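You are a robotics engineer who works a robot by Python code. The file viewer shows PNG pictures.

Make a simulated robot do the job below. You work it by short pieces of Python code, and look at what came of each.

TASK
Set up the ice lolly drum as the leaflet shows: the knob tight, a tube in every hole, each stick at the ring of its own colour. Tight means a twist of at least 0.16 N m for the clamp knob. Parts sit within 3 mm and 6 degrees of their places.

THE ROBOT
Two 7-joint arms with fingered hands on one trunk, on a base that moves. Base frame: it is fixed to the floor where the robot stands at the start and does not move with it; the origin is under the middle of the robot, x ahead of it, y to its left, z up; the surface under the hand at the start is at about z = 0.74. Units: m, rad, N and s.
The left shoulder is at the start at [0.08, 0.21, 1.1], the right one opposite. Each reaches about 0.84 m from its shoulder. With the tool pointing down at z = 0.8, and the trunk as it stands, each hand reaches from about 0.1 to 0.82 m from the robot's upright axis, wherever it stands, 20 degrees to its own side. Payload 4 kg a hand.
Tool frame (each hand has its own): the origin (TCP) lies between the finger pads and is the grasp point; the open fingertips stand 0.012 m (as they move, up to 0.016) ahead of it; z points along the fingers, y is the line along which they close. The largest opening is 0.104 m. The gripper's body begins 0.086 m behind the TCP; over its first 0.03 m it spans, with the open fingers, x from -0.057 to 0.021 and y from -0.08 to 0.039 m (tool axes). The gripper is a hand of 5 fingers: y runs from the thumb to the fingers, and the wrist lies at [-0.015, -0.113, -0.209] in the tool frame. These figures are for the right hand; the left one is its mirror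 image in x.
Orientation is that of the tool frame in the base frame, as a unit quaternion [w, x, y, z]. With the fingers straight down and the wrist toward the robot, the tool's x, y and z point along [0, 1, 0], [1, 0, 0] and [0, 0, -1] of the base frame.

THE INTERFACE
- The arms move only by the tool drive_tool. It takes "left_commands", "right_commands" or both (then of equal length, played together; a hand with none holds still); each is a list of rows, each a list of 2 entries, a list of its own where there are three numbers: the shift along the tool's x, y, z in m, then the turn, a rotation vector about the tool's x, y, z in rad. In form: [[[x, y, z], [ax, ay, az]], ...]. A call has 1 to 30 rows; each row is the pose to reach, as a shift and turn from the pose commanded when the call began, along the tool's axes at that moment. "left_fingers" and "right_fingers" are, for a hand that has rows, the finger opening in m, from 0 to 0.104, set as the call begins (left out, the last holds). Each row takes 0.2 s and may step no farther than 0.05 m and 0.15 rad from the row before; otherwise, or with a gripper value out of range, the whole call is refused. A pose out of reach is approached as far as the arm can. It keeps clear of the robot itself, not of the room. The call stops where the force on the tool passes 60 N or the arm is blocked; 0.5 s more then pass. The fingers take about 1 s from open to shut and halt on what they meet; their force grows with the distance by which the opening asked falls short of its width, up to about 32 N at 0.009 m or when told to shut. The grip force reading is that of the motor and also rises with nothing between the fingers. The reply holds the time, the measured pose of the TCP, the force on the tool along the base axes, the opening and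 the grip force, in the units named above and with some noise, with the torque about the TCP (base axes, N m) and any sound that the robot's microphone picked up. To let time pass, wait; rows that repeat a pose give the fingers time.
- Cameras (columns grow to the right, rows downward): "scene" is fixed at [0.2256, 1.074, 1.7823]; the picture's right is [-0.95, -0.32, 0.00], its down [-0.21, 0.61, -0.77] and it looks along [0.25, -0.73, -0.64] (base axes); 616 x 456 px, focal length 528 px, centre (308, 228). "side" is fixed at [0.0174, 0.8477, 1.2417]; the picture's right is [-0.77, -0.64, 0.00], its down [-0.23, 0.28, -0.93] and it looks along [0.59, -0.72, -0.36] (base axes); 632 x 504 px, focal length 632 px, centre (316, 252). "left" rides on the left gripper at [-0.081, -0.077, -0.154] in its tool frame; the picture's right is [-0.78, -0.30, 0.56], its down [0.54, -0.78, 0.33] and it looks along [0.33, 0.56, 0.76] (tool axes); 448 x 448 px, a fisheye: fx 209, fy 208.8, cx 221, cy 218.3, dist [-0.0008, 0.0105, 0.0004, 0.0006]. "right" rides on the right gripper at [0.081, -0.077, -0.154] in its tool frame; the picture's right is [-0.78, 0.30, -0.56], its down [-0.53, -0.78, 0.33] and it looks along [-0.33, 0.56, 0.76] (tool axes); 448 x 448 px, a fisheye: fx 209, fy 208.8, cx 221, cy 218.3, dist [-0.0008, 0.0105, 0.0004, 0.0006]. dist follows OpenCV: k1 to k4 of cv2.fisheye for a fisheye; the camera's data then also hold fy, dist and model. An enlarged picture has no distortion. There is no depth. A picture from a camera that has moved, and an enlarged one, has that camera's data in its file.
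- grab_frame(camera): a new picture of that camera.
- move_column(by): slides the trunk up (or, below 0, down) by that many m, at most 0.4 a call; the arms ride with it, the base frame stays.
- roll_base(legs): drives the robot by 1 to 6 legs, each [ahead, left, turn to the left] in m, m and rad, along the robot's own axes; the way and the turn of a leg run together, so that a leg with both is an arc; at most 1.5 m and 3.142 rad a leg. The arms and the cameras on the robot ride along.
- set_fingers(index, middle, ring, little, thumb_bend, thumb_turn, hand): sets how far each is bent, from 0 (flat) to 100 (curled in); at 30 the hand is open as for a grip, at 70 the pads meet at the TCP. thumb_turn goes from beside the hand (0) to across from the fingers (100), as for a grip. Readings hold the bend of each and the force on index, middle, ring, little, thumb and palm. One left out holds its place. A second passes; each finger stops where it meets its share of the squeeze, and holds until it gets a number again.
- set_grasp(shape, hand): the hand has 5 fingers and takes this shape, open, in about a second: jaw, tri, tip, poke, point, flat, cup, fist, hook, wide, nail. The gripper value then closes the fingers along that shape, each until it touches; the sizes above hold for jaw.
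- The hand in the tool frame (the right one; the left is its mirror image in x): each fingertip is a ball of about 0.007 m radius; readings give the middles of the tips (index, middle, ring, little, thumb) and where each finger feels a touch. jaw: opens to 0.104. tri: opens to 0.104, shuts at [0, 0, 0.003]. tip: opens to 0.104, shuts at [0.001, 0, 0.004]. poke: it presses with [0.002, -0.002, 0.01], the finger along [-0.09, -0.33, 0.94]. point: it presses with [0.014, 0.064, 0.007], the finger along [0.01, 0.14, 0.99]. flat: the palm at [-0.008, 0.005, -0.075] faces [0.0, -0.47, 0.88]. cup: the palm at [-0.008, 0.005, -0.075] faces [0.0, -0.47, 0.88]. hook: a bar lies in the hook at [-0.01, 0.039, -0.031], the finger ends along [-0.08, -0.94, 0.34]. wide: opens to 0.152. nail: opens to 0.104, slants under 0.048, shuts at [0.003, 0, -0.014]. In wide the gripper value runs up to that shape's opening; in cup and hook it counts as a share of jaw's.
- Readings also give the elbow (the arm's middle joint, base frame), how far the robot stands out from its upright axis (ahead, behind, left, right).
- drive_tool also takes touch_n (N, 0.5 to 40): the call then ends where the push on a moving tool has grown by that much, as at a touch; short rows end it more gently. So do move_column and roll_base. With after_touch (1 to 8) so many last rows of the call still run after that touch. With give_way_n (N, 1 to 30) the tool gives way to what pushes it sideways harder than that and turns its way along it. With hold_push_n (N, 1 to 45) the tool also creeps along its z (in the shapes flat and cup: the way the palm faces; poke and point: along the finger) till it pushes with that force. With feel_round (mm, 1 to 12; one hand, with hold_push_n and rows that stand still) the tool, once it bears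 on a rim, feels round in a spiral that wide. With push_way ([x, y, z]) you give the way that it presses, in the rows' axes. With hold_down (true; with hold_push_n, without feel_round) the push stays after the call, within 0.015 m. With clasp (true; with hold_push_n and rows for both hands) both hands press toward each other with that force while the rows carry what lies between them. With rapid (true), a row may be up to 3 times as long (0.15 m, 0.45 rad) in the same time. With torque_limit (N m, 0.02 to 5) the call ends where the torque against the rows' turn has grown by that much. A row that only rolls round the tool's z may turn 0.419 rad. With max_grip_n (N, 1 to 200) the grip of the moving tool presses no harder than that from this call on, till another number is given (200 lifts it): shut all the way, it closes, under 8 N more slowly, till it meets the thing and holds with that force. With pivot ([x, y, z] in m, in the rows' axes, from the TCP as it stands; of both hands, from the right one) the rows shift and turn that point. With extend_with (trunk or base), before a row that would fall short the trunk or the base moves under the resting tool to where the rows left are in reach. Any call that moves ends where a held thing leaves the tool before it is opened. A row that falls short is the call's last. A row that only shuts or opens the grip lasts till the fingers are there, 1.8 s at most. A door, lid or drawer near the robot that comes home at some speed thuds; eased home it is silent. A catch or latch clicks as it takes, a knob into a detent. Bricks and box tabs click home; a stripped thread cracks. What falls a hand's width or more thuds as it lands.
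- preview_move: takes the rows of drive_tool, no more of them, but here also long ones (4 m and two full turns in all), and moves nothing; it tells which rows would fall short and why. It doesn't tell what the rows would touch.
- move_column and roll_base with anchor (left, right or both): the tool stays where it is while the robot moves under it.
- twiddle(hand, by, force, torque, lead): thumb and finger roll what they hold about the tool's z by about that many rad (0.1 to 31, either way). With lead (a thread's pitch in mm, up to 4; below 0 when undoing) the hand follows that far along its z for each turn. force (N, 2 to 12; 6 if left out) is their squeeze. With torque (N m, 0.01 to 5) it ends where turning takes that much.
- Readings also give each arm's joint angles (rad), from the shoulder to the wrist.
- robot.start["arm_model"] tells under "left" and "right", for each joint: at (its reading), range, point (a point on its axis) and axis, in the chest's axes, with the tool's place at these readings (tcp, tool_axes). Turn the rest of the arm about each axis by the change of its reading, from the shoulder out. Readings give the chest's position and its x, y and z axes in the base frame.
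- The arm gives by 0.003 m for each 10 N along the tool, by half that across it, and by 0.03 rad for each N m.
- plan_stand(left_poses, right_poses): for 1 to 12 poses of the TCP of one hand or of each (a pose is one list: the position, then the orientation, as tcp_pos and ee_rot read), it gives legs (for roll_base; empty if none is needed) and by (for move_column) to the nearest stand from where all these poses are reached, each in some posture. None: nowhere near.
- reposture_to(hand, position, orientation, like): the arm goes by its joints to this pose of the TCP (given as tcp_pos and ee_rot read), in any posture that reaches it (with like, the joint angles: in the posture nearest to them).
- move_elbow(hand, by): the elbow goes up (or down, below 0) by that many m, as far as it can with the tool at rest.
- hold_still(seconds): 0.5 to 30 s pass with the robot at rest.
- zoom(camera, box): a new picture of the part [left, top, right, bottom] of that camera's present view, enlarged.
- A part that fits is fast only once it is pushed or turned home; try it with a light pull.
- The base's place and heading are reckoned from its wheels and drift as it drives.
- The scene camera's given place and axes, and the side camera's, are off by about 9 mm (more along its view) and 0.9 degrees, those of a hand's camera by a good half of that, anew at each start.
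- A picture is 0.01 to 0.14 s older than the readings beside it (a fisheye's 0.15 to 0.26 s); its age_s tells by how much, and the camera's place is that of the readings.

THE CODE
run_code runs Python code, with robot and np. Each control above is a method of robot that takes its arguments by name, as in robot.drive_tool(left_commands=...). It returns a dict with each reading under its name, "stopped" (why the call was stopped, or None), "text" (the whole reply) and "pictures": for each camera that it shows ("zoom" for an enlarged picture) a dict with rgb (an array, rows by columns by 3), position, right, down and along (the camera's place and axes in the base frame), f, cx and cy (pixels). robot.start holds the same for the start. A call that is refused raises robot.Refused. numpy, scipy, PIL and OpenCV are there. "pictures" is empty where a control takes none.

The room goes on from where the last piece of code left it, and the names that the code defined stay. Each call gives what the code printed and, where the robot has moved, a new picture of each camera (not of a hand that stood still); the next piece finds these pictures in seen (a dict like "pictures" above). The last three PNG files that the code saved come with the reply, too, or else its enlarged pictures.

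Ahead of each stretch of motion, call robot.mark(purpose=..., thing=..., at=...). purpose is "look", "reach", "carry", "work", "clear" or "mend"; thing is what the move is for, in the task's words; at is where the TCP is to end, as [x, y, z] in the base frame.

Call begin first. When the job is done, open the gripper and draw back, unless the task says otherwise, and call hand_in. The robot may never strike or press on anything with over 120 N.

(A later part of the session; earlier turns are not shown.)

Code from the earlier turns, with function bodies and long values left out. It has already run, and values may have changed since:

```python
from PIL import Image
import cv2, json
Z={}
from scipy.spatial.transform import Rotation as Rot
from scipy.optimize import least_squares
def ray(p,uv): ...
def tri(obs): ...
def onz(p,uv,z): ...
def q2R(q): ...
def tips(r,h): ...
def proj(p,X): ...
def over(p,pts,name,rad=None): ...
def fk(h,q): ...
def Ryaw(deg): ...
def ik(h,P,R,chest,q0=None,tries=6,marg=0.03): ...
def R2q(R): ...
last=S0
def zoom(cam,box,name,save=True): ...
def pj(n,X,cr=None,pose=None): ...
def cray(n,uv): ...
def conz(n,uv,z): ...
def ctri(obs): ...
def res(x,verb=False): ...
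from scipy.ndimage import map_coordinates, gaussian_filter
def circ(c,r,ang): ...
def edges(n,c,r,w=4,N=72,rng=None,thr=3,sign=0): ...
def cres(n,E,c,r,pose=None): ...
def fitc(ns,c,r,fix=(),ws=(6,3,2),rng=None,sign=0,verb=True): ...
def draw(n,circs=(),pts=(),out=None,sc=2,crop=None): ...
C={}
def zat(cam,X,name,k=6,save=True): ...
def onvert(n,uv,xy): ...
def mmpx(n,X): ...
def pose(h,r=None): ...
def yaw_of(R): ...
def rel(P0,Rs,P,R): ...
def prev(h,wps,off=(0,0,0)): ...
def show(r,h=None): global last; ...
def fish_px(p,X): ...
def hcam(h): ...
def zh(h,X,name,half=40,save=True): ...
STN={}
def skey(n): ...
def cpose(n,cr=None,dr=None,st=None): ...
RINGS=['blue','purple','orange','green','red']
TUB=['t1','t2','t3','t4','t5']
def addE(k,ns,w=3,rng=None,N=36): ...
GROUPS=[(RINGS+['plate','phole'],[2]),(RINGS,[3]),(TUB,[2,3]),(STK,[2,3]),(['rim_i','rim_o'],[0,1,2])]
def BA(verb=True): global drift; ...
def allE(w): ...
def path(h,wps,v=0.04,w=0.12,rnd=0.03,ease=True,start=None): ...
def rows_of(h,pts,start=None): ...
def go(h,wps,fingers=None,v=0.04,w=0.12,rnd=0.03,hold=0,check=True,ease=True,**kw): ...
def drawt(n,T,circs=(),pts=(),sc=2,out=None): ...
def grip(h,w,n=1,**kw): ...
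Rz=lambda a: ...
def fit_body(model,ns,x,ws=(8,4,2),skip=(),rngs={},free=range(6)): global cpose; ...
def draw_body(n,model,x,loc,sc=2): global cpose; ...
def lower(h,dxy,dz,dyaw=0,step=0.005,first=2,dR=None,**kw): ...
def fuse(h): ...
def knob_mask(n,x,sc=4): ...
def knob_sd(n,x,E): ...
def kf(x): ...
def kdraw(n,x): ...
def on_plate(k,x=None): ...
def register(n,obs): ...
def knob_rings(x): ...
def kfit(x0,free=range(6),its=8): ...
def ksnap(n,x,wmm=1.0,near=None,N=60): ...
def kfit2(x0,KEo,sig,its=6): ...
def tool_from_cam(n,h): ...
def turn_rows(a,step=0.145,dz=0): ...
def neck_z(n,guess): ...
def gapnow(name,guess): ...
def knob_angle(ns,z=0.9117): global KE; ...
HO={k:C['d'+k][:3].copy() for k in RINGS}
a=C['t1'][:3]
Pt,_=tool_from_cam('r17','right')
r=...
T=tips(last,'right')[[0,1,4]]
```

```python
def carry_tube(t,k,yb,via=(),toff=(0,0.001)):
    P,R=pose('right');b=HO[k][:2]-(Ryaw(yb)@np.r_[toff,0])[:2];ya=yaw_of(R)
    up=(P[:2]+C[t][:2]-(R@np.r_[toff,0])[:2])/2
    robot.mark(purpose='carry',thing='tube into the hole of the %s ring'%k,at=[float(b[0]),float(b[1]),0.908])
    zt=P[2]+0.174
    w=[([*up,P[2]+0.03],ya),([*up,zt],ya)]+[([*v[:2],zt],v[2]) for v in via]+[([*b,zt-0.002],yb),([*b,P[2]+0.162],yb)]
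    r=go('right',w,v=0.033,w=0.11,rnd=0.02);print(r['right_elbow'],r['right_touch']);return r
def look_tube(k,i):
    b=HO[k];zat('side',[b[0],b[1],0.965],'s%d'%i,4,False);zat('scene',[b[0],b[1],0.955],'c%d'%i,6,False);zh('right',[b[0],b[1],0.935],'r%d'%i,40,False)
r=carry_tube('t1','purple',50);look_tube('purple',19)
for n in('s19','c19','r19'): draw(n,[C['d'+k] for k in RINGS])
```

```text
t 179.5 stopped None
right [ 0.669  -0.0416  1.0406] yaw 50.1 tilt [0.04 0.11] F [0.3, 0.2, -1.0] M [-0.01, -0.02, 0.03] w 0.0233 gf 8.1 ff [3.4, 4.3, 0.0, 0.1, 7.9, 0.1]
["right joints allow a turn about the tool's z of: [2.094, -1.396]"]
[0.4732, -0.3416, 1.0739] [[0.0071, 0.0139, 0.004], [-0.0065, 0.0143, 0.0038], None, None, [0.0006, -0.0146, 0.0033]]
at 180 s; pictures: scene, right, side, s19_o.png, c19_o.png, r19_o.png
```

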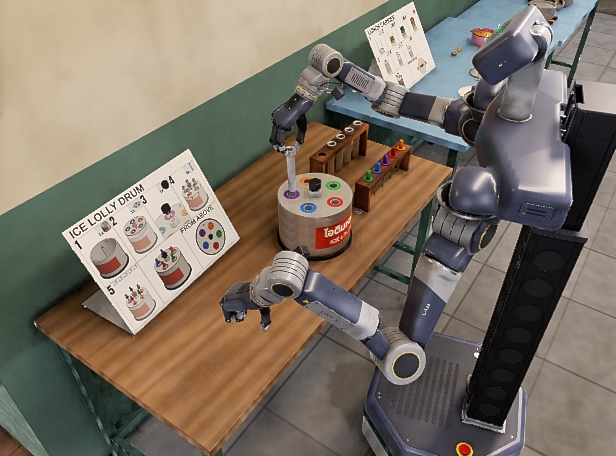

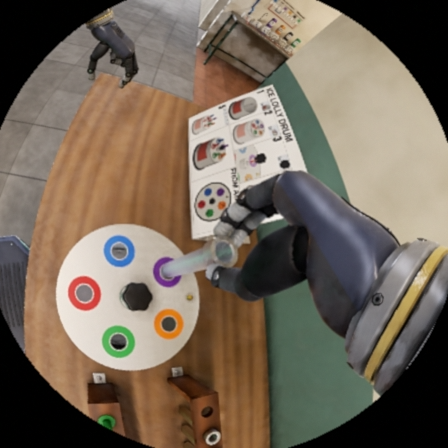

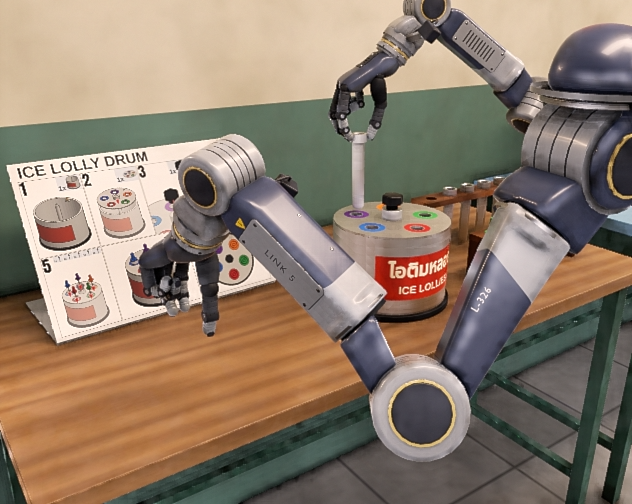

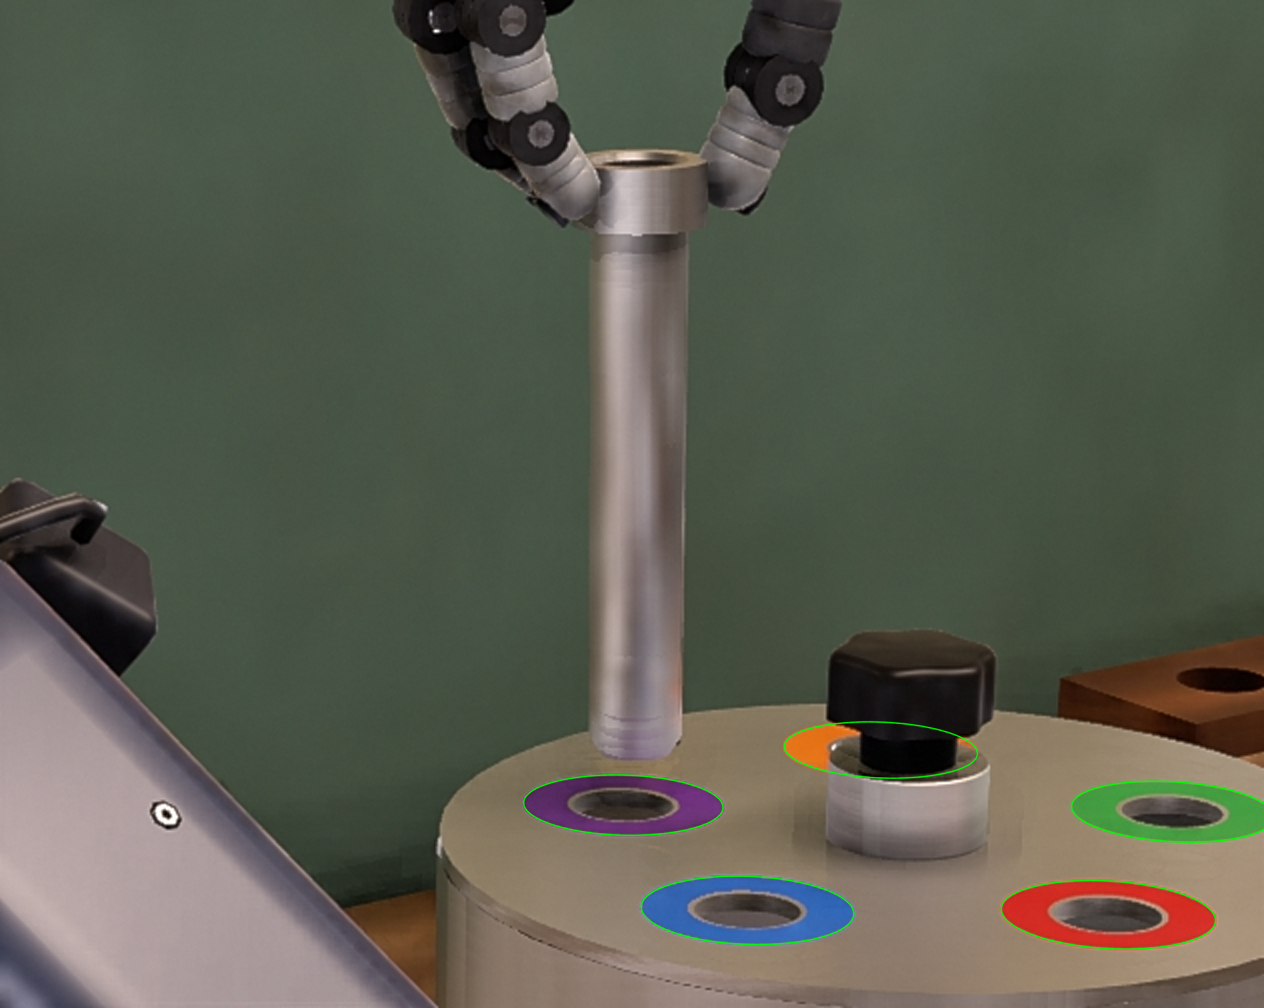

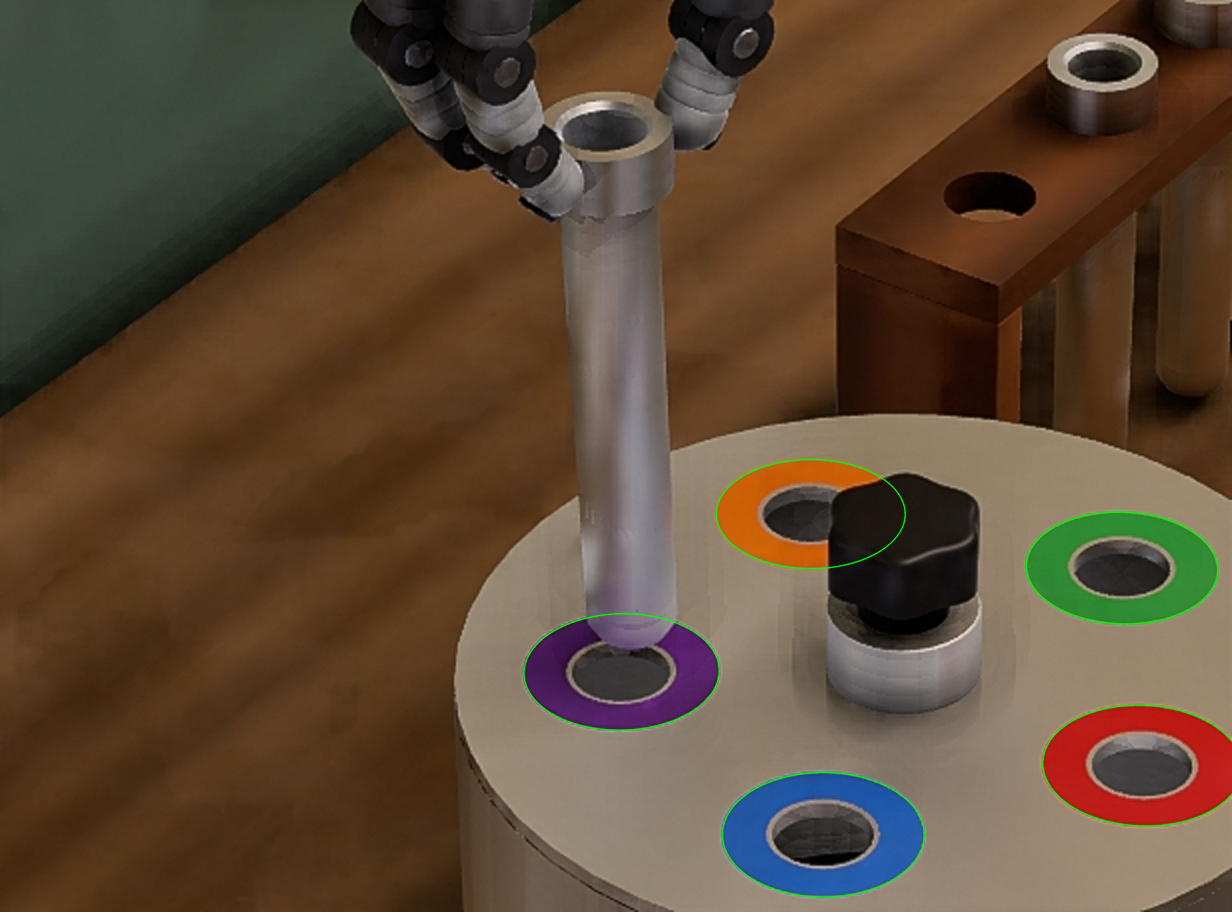

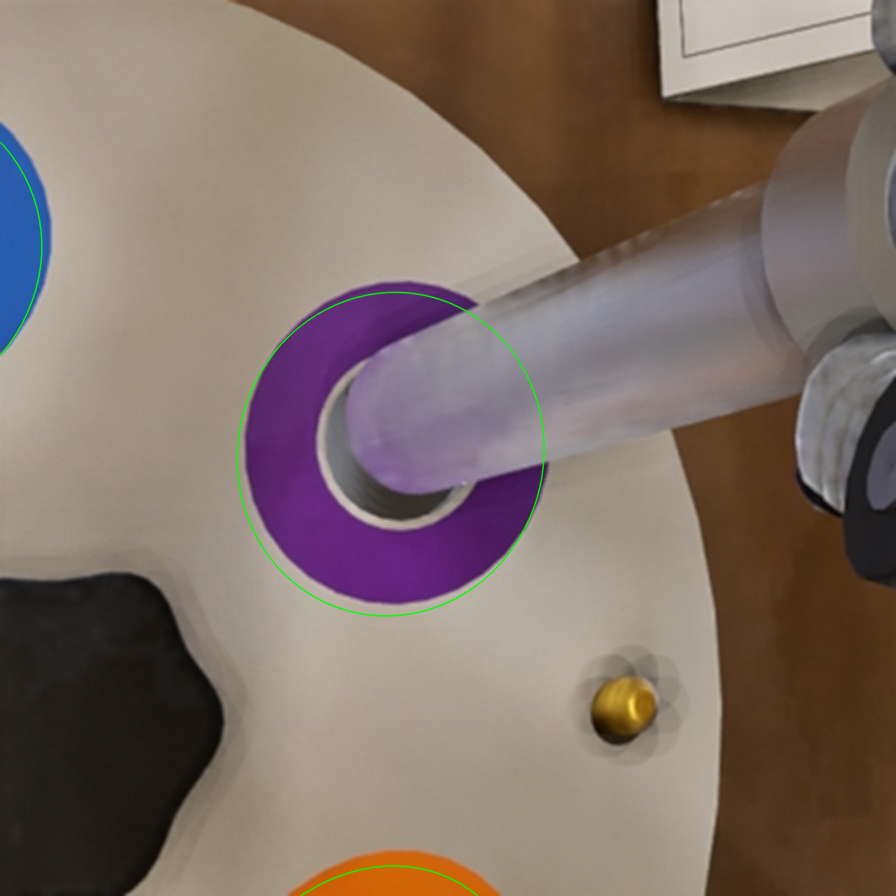

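```python
def reg_auto(ns,circs,ws=(10,4,2.5)):
    k=skey(ns[0]);STN[k]=np.zeros(6)
    for w in ws:
        obs=[(n,c,edges(n,c[:3],c[3],w,N=48,thr=5)) for n in ns for c in circs];obs=[o for o in obs if len(o[2])>5]
        def f(y):
            STN[k]=y.copy();return np.r_[np.concatenate([cres(n,E,c[:3],c[3])/0.5 for n,c,E in obs]),3*y/([.0008]*3+[.002]*3)]
        s=least_squares(f,STN[k],x_scale=1e-3,loss='cauchy');f(s.x)
    print('station',(s.x*1000).round(1),'med',np.median(np.abs(s.fun[:-6])).round(2),len(s.fun))
def rod_edges(n,x,z0,z1,r,zs,wmm):
    o,_=cpose(n);im=gaussian_filter(Z[n]['rgb'].astype(float),(.8,.8,0));H,W=im.shape[:2];out=[]
    A=np.r_[x[:2],z0];B=np.r_[x[2:4],z1];ax=(B-A)/np.linalg.norm(B-A)
    for z in zs:
        X=A+(B-A)*(z-z0)/(z1-z0);s=np.cross(ax,X-o);s/=np.linalg.norm(s)
        for sg in(1,-1):
            ss=np.linspace(-wmm,wmm,61)/1000;v=0
            for dz in(-.001,0,.001):
                P=pj(n,X+ax*dz+sg*s*(r+ss[:,None]))[0]
                v=v+np.stack([map_coordinates(im[...,k],[P[:,1]-.5,P[:,0]-.5],order=1) for k in range(3)],1)/3
            P=pj(n,X+sg*s*(r+ss[:,None]))[0]
            if P.min()<2 or P[:,0].max()>W-2 or P[:,1].max()>H-2: continue
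            g=np.linalg.norm(np.gradient(v,axis=0),axis=1)/np.linalg.norm(P[1]-P[0]);g=np.convolve(g,np.ones(3)/3,'same');j=g.argmax()
            if 1<j<59 and g[j]>3: out.append(np.r_[P[j],sg])
    return np.array(out).reshape(-1,3)
def rod_res(n,E,x,z0,z1,r):
    o,R=cpose(n);p=Z[n];d=np.c_[(E[:,0]-p['cx'])/p['f'],(E[:,1]-p['cy'])/p['f'],np.ones(len(E))]@R.T
    A=np.r_[x[:2],z0];ax=np.r_[x[2:4],z1]-A;m=np.cross(ax,d);m/=np.linalg.norm(m,axis=1)[:,None]
    return ((m@(o-A))*E[:,2]-r)*1000
def fit_rod(ns,x,z0,z1,r,zs,ws=(5,2.5,1.2),prior=None):
    x=np.r_[x,r]
    for w in ws:
        Es={n:rod_edges(n,x,z0,z1,x[4],zs[n] if isinstance(zs,dict) else zs,w) for n in ns}
        f=lambda y:np.r_[np.concatenate([rod_res(n,E,y,z0,z1,y[4]) for n,E in Es.items() if len(E)]),(y[4]-r)*3000,(y[2:4]-prior)*200 if prior is not None else []]
        x=least_squares(f,x,loss='cauchy',f_scale=.25,x_scale=1e-3).x
    print('rod bottom',x[:2],'top',x[2:4],'r %.4f'%x[4],{n:(len(E),round(float(np.mean(np.abs(rod_res(n,E,x,z0,z1,x[4]))<.3)),2)) for n,E in Es.items() if len(E)})
    return x
def draw_rod(n,x,z0,z1,circs=()):
    draw(n,circs);im=np.array(Image.open(n+'_o.png'));o,_=cpose(n);A=np.r_[x[:2],z0];B=np.r_[x[2:4],z1]
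    for sg in(1,-1):
        u=[]
        for X in(A,B): s=np.cross(B-A,X-o);s/=np.linalg.norm(s);u.append(pj(n,X+sg*s*x[4])[0][0]*2-.5)
        cv2.line(im,tuple(np.round(u[0]*16).astype(int)),tuple(np.round(u[1]*16).astype(int)),(255,0,255),1,cv2.LINE_AA,4)
    Image.fromarray(im).save(n+'_o.png')
def meas_tube(k,i,top=None):
    P,R=pose('right');zb=P[2]-0.1375;zt=P[2]-0.004
    zh('right',[0.608,-0.064,0.894],'rr%d'%i,68,False)
    reg_auto(['r%d'%i,'rr%d'%i],[C['d'+q] for q in RINGS])
    ns=['s%d'%i,'c%d'%i,'r%d'%i];x0=np.r_[P[:2],P[:2]]
    x=fit_rod(ns,x0,zb,zt,0.0105,np.linspace(zb+0.010,zt-0.022,26))
    print('hole',HO[k],'tip off',(x[:2]-HO[k][:2])*1000,'top off',(x[2:4]-HO[k][:2])*1000)
    for n in ns: draw_rod(n,x,zb,zt,[C['d'+k]])
    return x,zb,zt
x,zb,zt=meas_tube('purple',19)
```

```text
station [-0.5  0.  -1.4 -3.8 -0.2 -0.8] med 0.28 297
rod bottom [ 0.6653 -0.0387] top [ 0.6695 -0.0402] r 0.0107 {'s19': (52, 0.52), 'c19': (52, 0.67), 'r19': (52, 0.92)}
hole [ 0.6694 -0.0406  0.8943] tip off [-4.0587  1.8855] top off [0.0969 0.456 ]
at 180 s; pictures: s19_o.png, c19_o.png, r19_o.png
```

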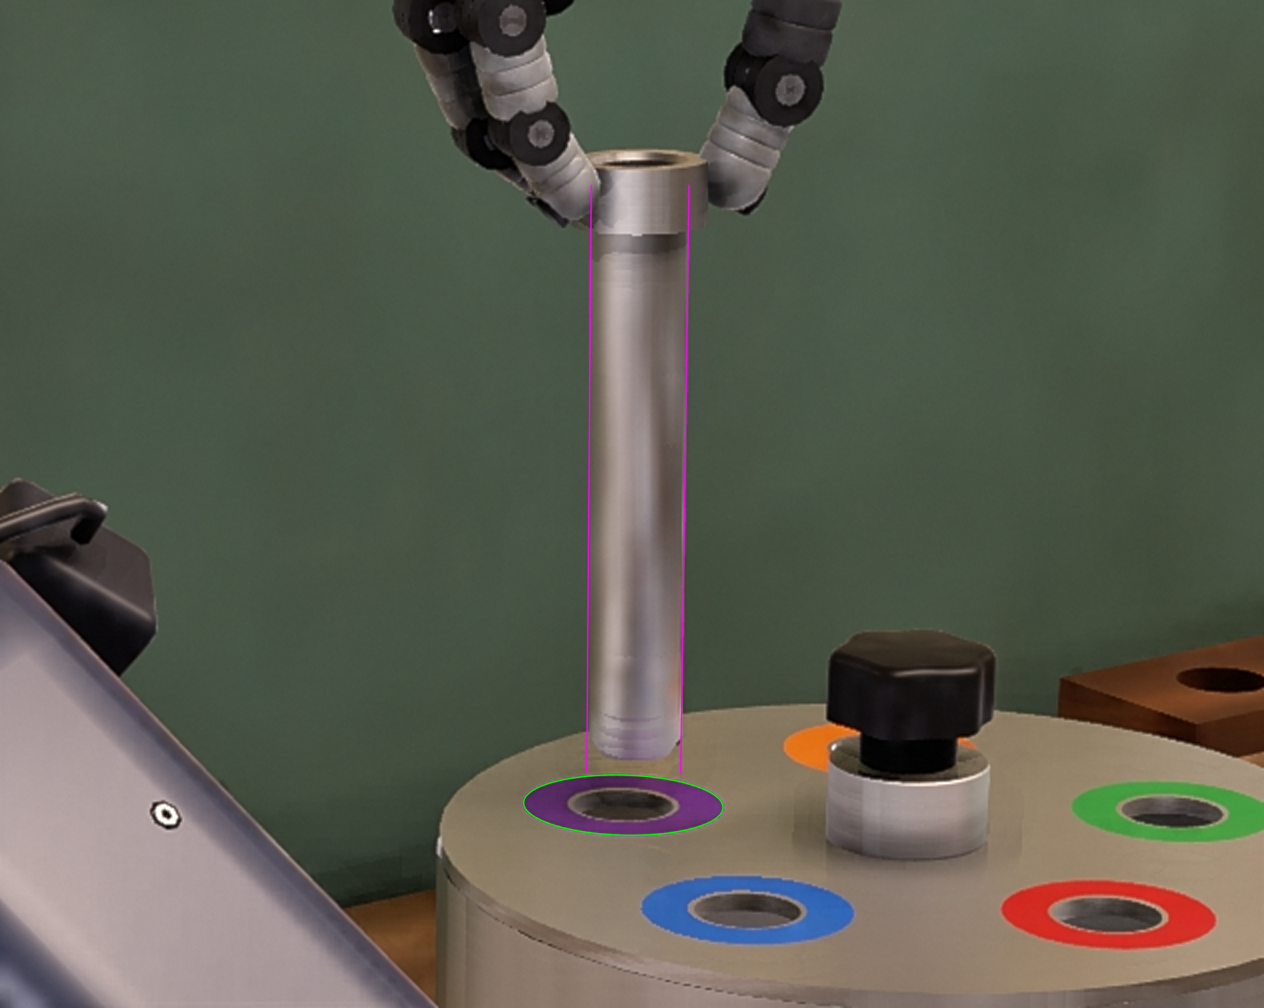

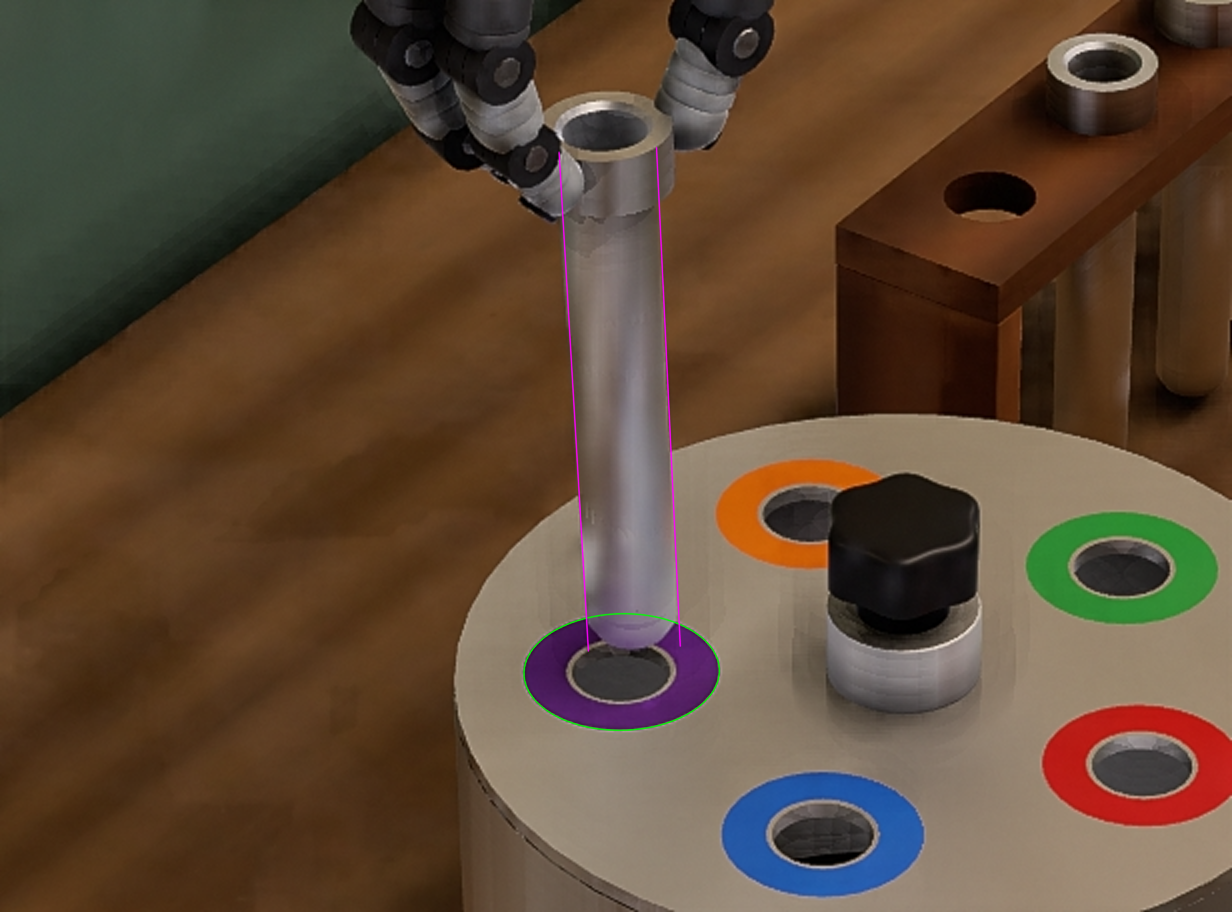

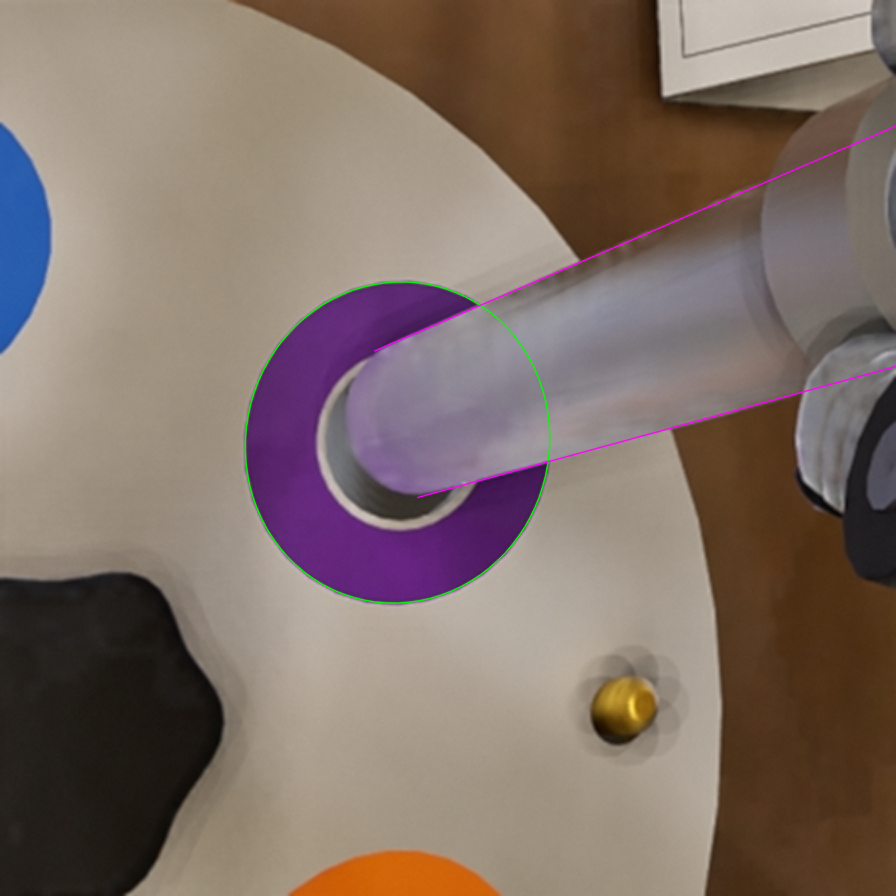

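```python
def insert(target,x,zb,zt,travel,touch=3,step=0.005,first=2):
    P,R=pose('right');ax=np.r_[x[2:4]-x[:2],zt-zb];ax/=np.linalg.norm(ax)
    dR=np.cross(ax,[0,0,1.]);top=np.r_[x[2:4],zt];top2=P+Rot.from_rotvec(dR).as_matrix()@(top-P)
    dxy=np.array(target[:2])-top2[:2];print('dR',np.degrees(dR).round(2),'dxy',dxy*1000)
    return lower('right',dxy,-travel,step=step,first=first,dR=dR,touch_n=touch)
r=insert(HO['purple'],x,zb,zt,0.1345)
def check_seat(k,i):
    b=HO[k];zat('side',[b[0],b[1],0.915],'s%d'%i,8,False);zat('scene',[b[0],b[1],0.91],'c%d'%i,9,False)
    for n in('s%d'%i,'c%d'%i): draw(n,[np.r_[b[:2],b[2]+0.014,0.015]])
check_seat('purple',20)
```

```text
dR [-0.61 -1.78  0.  ] dxy [-0.2213 -0.4132]
t 185.4 stopped None
right [ 0.669  -0.0417  0.9089] yaw 50.2 tilt [ 1.54 -0.8 ] F [1.1, 0.9, -0.4] M [0.03, -0.01, -0.01] w 0.0233 gf 9.3 ff [3.8, 5.1, 0.1, 0.0, 7.7, 0.0]
["right joints allow a turn about the tool's z of: [2.967, -1.745]"]
at 185 s; pictures: scene, right, side, s20_o.png, c20_o.png
```

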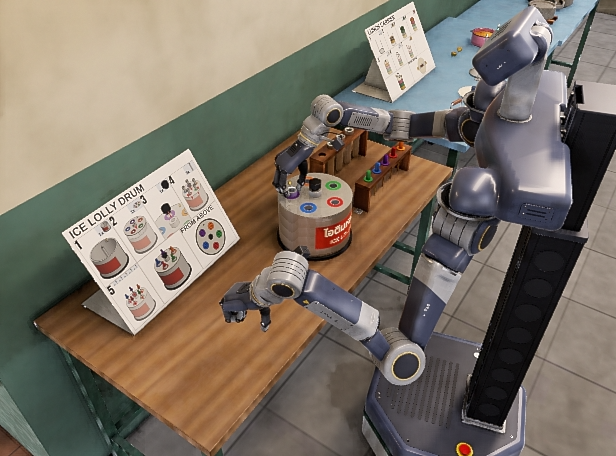

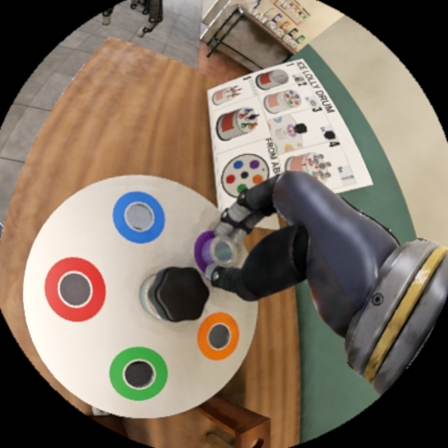

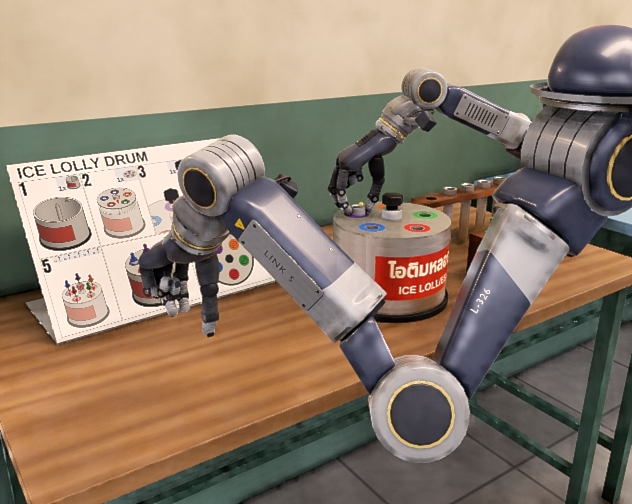

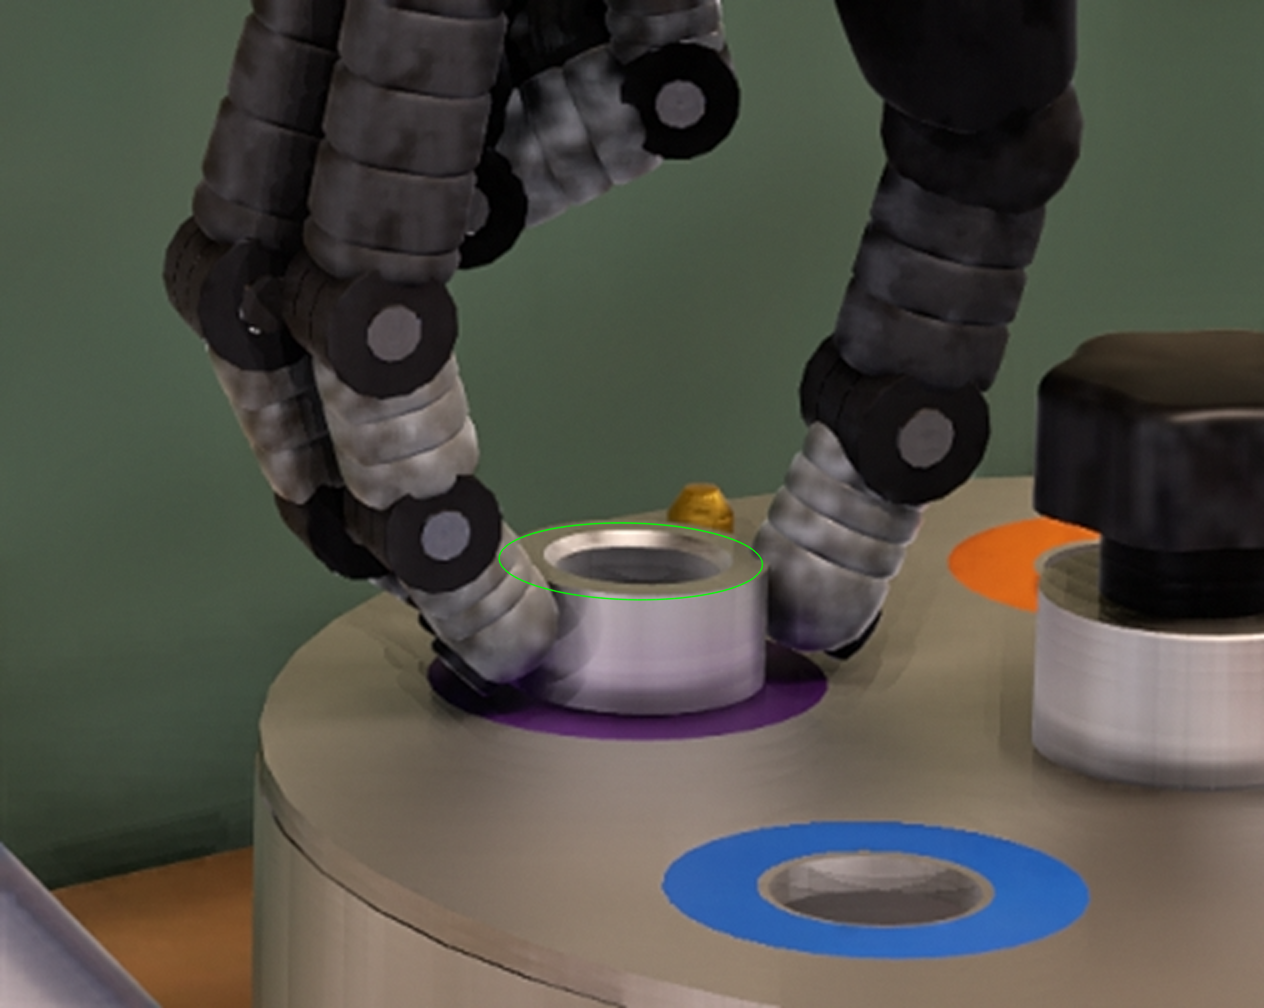

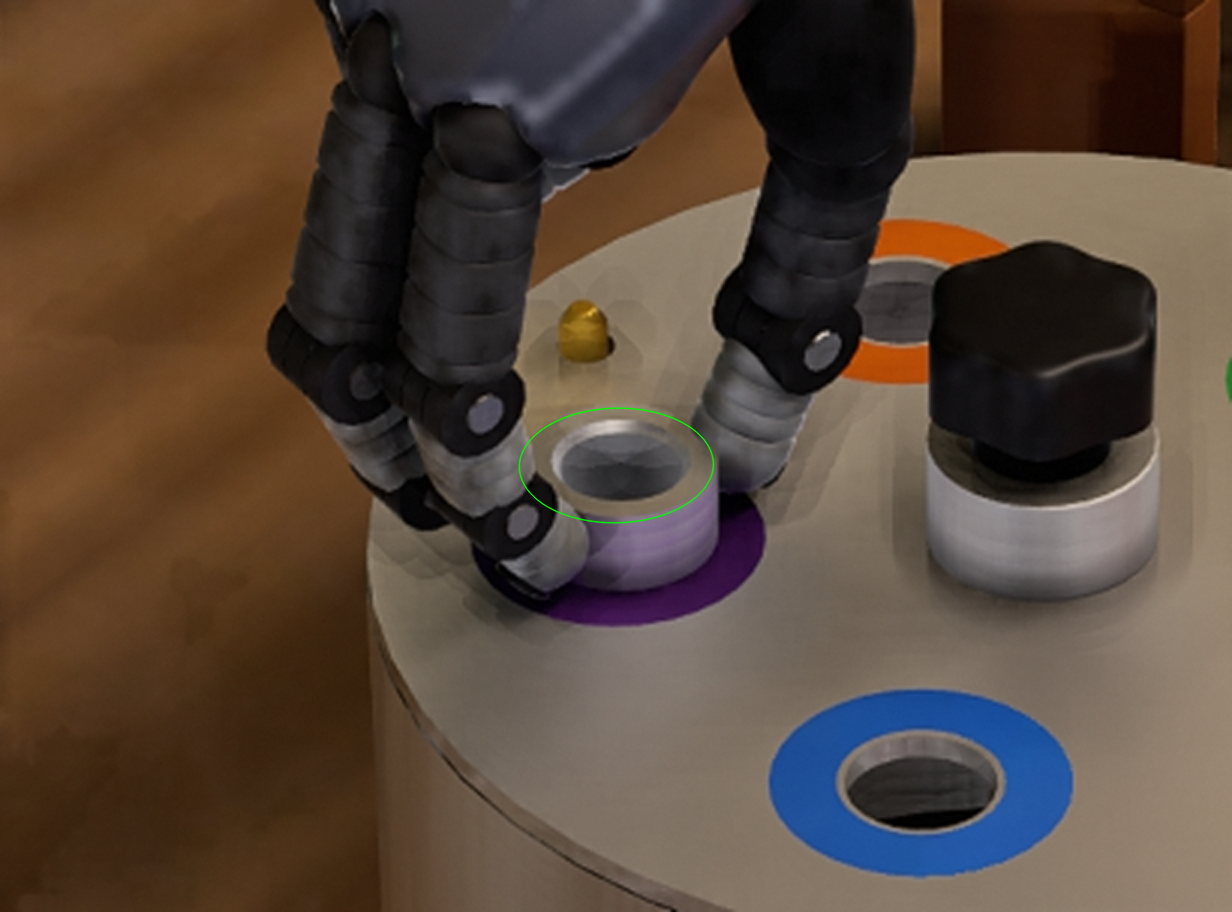

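```python
def release(thing,w=0.046,up=0.045):
    P,R=pose('right');robot.mark(purpose='clear',thing=thing,at=[float(P[0]),float(P[1]),float(P[2]+up)])
    return grip('right',w)
def fetch_tube(t,ya,via=()):
    P,R=pose('right');yb=yaw_of(R);a=C[t][:2]-(Ryaw(ya)@[0,0.001,0])[:2]
    robot.mark(purpose='reach',thing='tube %s in the rack'%t[1],at=[float(a[0]),float(a[1]),0.880])
    r=go('right',[([P[0],P[1],0.968],yb)]+list(via)+[([*a,0.955],ya),([*a,0.905],ya)],v=0.04,w=0.125,rnd=0.018);print(r['right_elbow'])
    fuse('right')
    r=go('right',[([*a,0.8785],ya)],v=0.013)
    assert r['stopped'] is None and abs(r['right_contact_force'][2])<4
    r=grip('right',0.0,n=2,max_grip_n=12);print(r['right_touch'])
    zat('side',[a[0],a[1],0.885],'sg'+t,9,False);zh('right',[a[0],a[1],0.85],'rg'+t,55,False);draw('rg'+t,[C[t]]);draw('sg'+t,[C[t]])
    return r
release('tube in the purple hole');r=fetch_tube('t2',25)
```

```text
t 187.0 stopped None
right [ 0.6686 -0.0415  0.9072] yaw 50.2 tilt [ 1.54 -0.8 ] F [-0.1, 0.2, -0.2] M [-0.03, -0.02, -0.01] w 0.0446 gf 0.0 ff [0.0, 0.1, 0.0, 0.0, 0.1, 0.1]
["right joints allow a turn about the tool's z of: [2.967, -1.745]"]
[[0.0082, 0.0299, 0.0042], [-0.0077, 0.0302, 0.0037]] [-0.0003, -0.0305, 0.003]
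t 189.8 stopped None
right [ 0.65   -0.3609  0.904 ] yaw 25.0 tilt [-0.07  0.32] F [0.1, 0.0, 0.5] M [0.01, -0.03, 0.03] w 0.0446 gf 0.1 ff [0.0, 0.0, 0.0, 0.0, 0.0, 0.0]
["right joints allow a turn about the tool's z of: [3.491, -1.745]"]
[0.2931, -0.45, 0.9607]
tcp [ 0.65   -0.3609  0.904 ] by camera [ 0.6498 -0.3605  0.9044]
t 190.7 stopped None
right [ 0.6504 -0.3602  0.8793] yaw 24.8 tilt [0.41 0.01] F [-0.3, 0.5, 0.0] M [0.02, -0.03, -0.01] w 0.0446 gf 0.0 ff [0.0, 0.0, 0.0, 0.0, 0.1, 0.0]
["right joints allow a turn about the tool's z of: [3.491, -1.92]"]
t 192.2 stopped None
right [ 0.6504 -0.3602  0.8793] yaw 24.8 tilt [0.41 0.01] F [-0.1, 0.7, 0.5] M [-0.03, -0.02, 0.0] w 0.0226 gf 8.8 ff [3.9, 4.5, 0.0, 0.1, 8.7, 0.0]
["right joints allow a turn about the tool's z of: [3.491, -1.92]"]
[[0.0074, 0.0191, 0.0041], [-0.0093, 0.0168, 0.0035]] [-0.0003, -0.0199, 0.0035]
[[0.0069, 0.0142, 0.0048], [-0.0067, 0.0133, 0.0037], None, None, [-0.0001, -0.0149, 0.0029]]
at 192 s; pictures: scene, right, side, rgt2_o.png, sgt2_o.png
```

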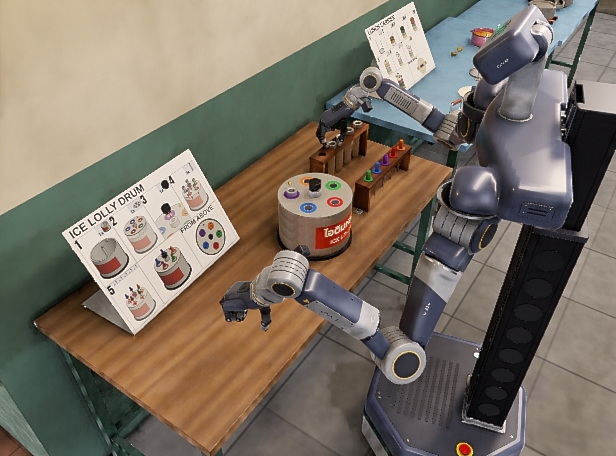

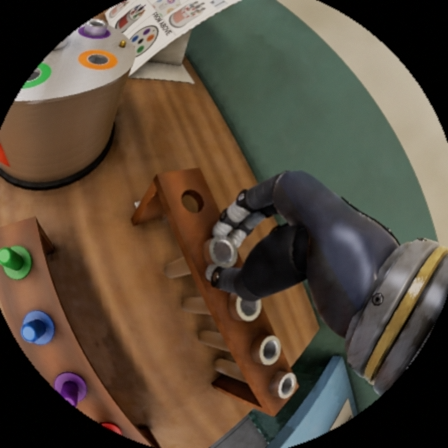

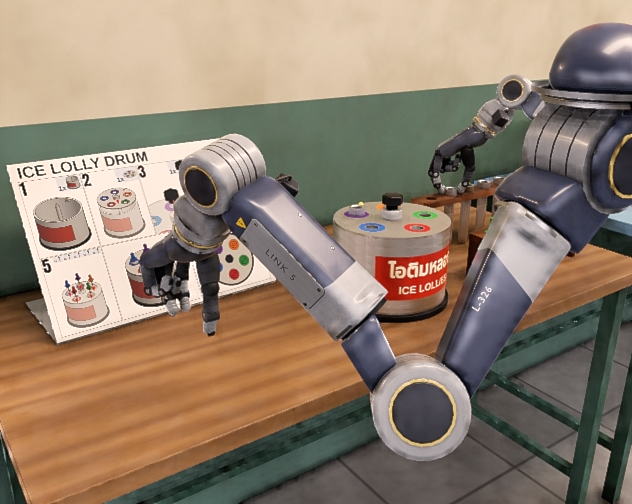

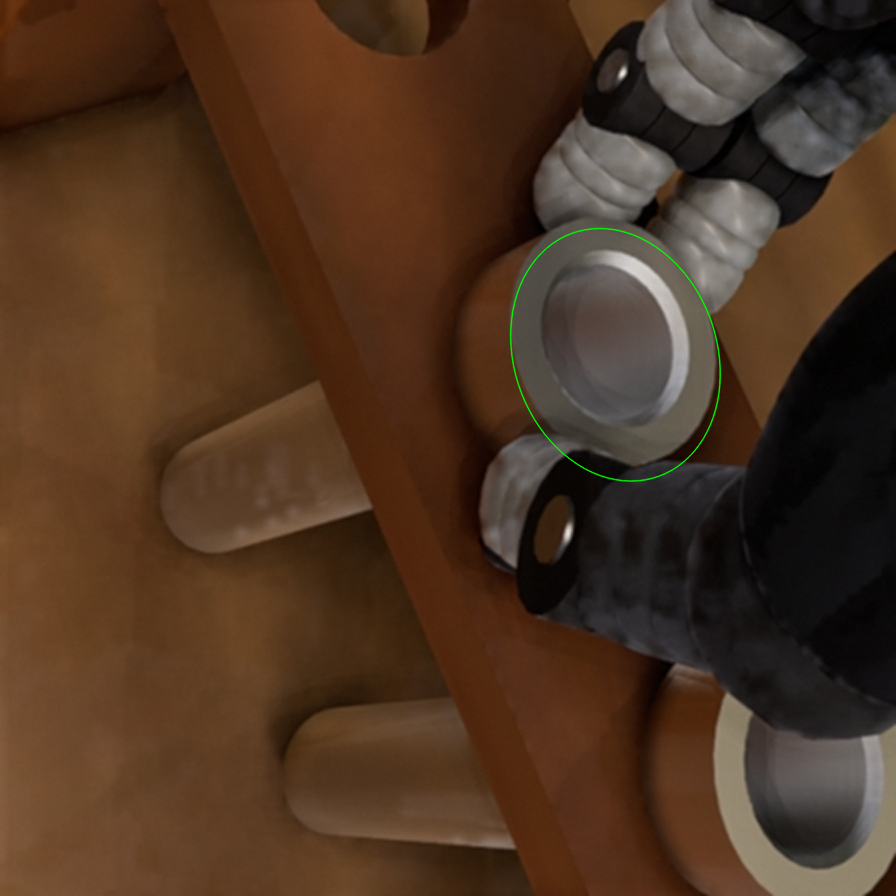

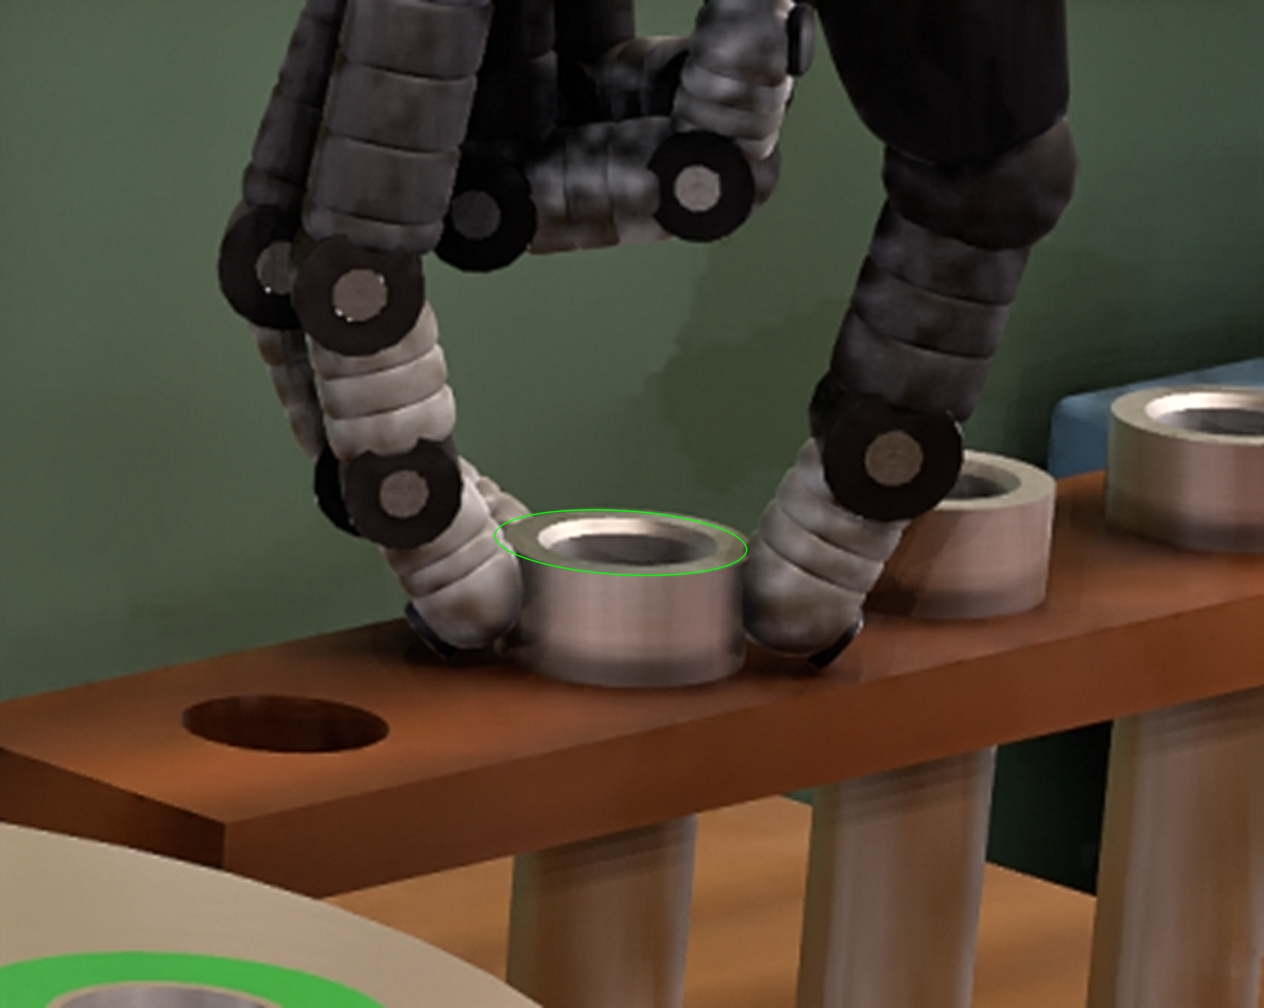

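```python
r=carry_tube('t2','blue',60,via=[(0.555,-0.10,48),(0.555,-0.035,55)],toff=(0,0.0005));look_tube('blue',21)
x,zb,zt=meas_tube('blue',21)
```

```text
t 196.6 stopped None
right [0.6045 0.0025 1.0395] yaw 60.1 tilt [-0.09 -0.33] F [0.9, 0.5, -1.3] M [-0.03, -0.01, 0.01] w 0.0224 gf 12.0 ff [6.0, 5.4, 0.1, 0.1, 11.2, 0.0]
["right joints allow a turn about the tool's z of: [1.92, -1.571]"]
[0.4738, -0.3326, 1.0764] [[0.0073, 0.014, 0.0025], [-0.0071, 0.0135, 0.0029], None, None, [0.0007, -0.0142, 0.0034]]
station [ 0.4  1.4 -1.4 -1.6  0.3  0.2] med 0.35 312
rod bottom [0.5982 0.0016] top [0.6028 0.0026] r 0.0107 {'s21': (52, 0.79), 'c21': (52, 0.96), 'r21': (50, 0.84)}
hole [0.6045 0.0019 0.8943] tip off [-6.3076 -0.2662] top off [-1.7092  0.7302]
at 197 s; pictures: scene, right, side, s21_o.png, c21_o.png, r21_o.png
```

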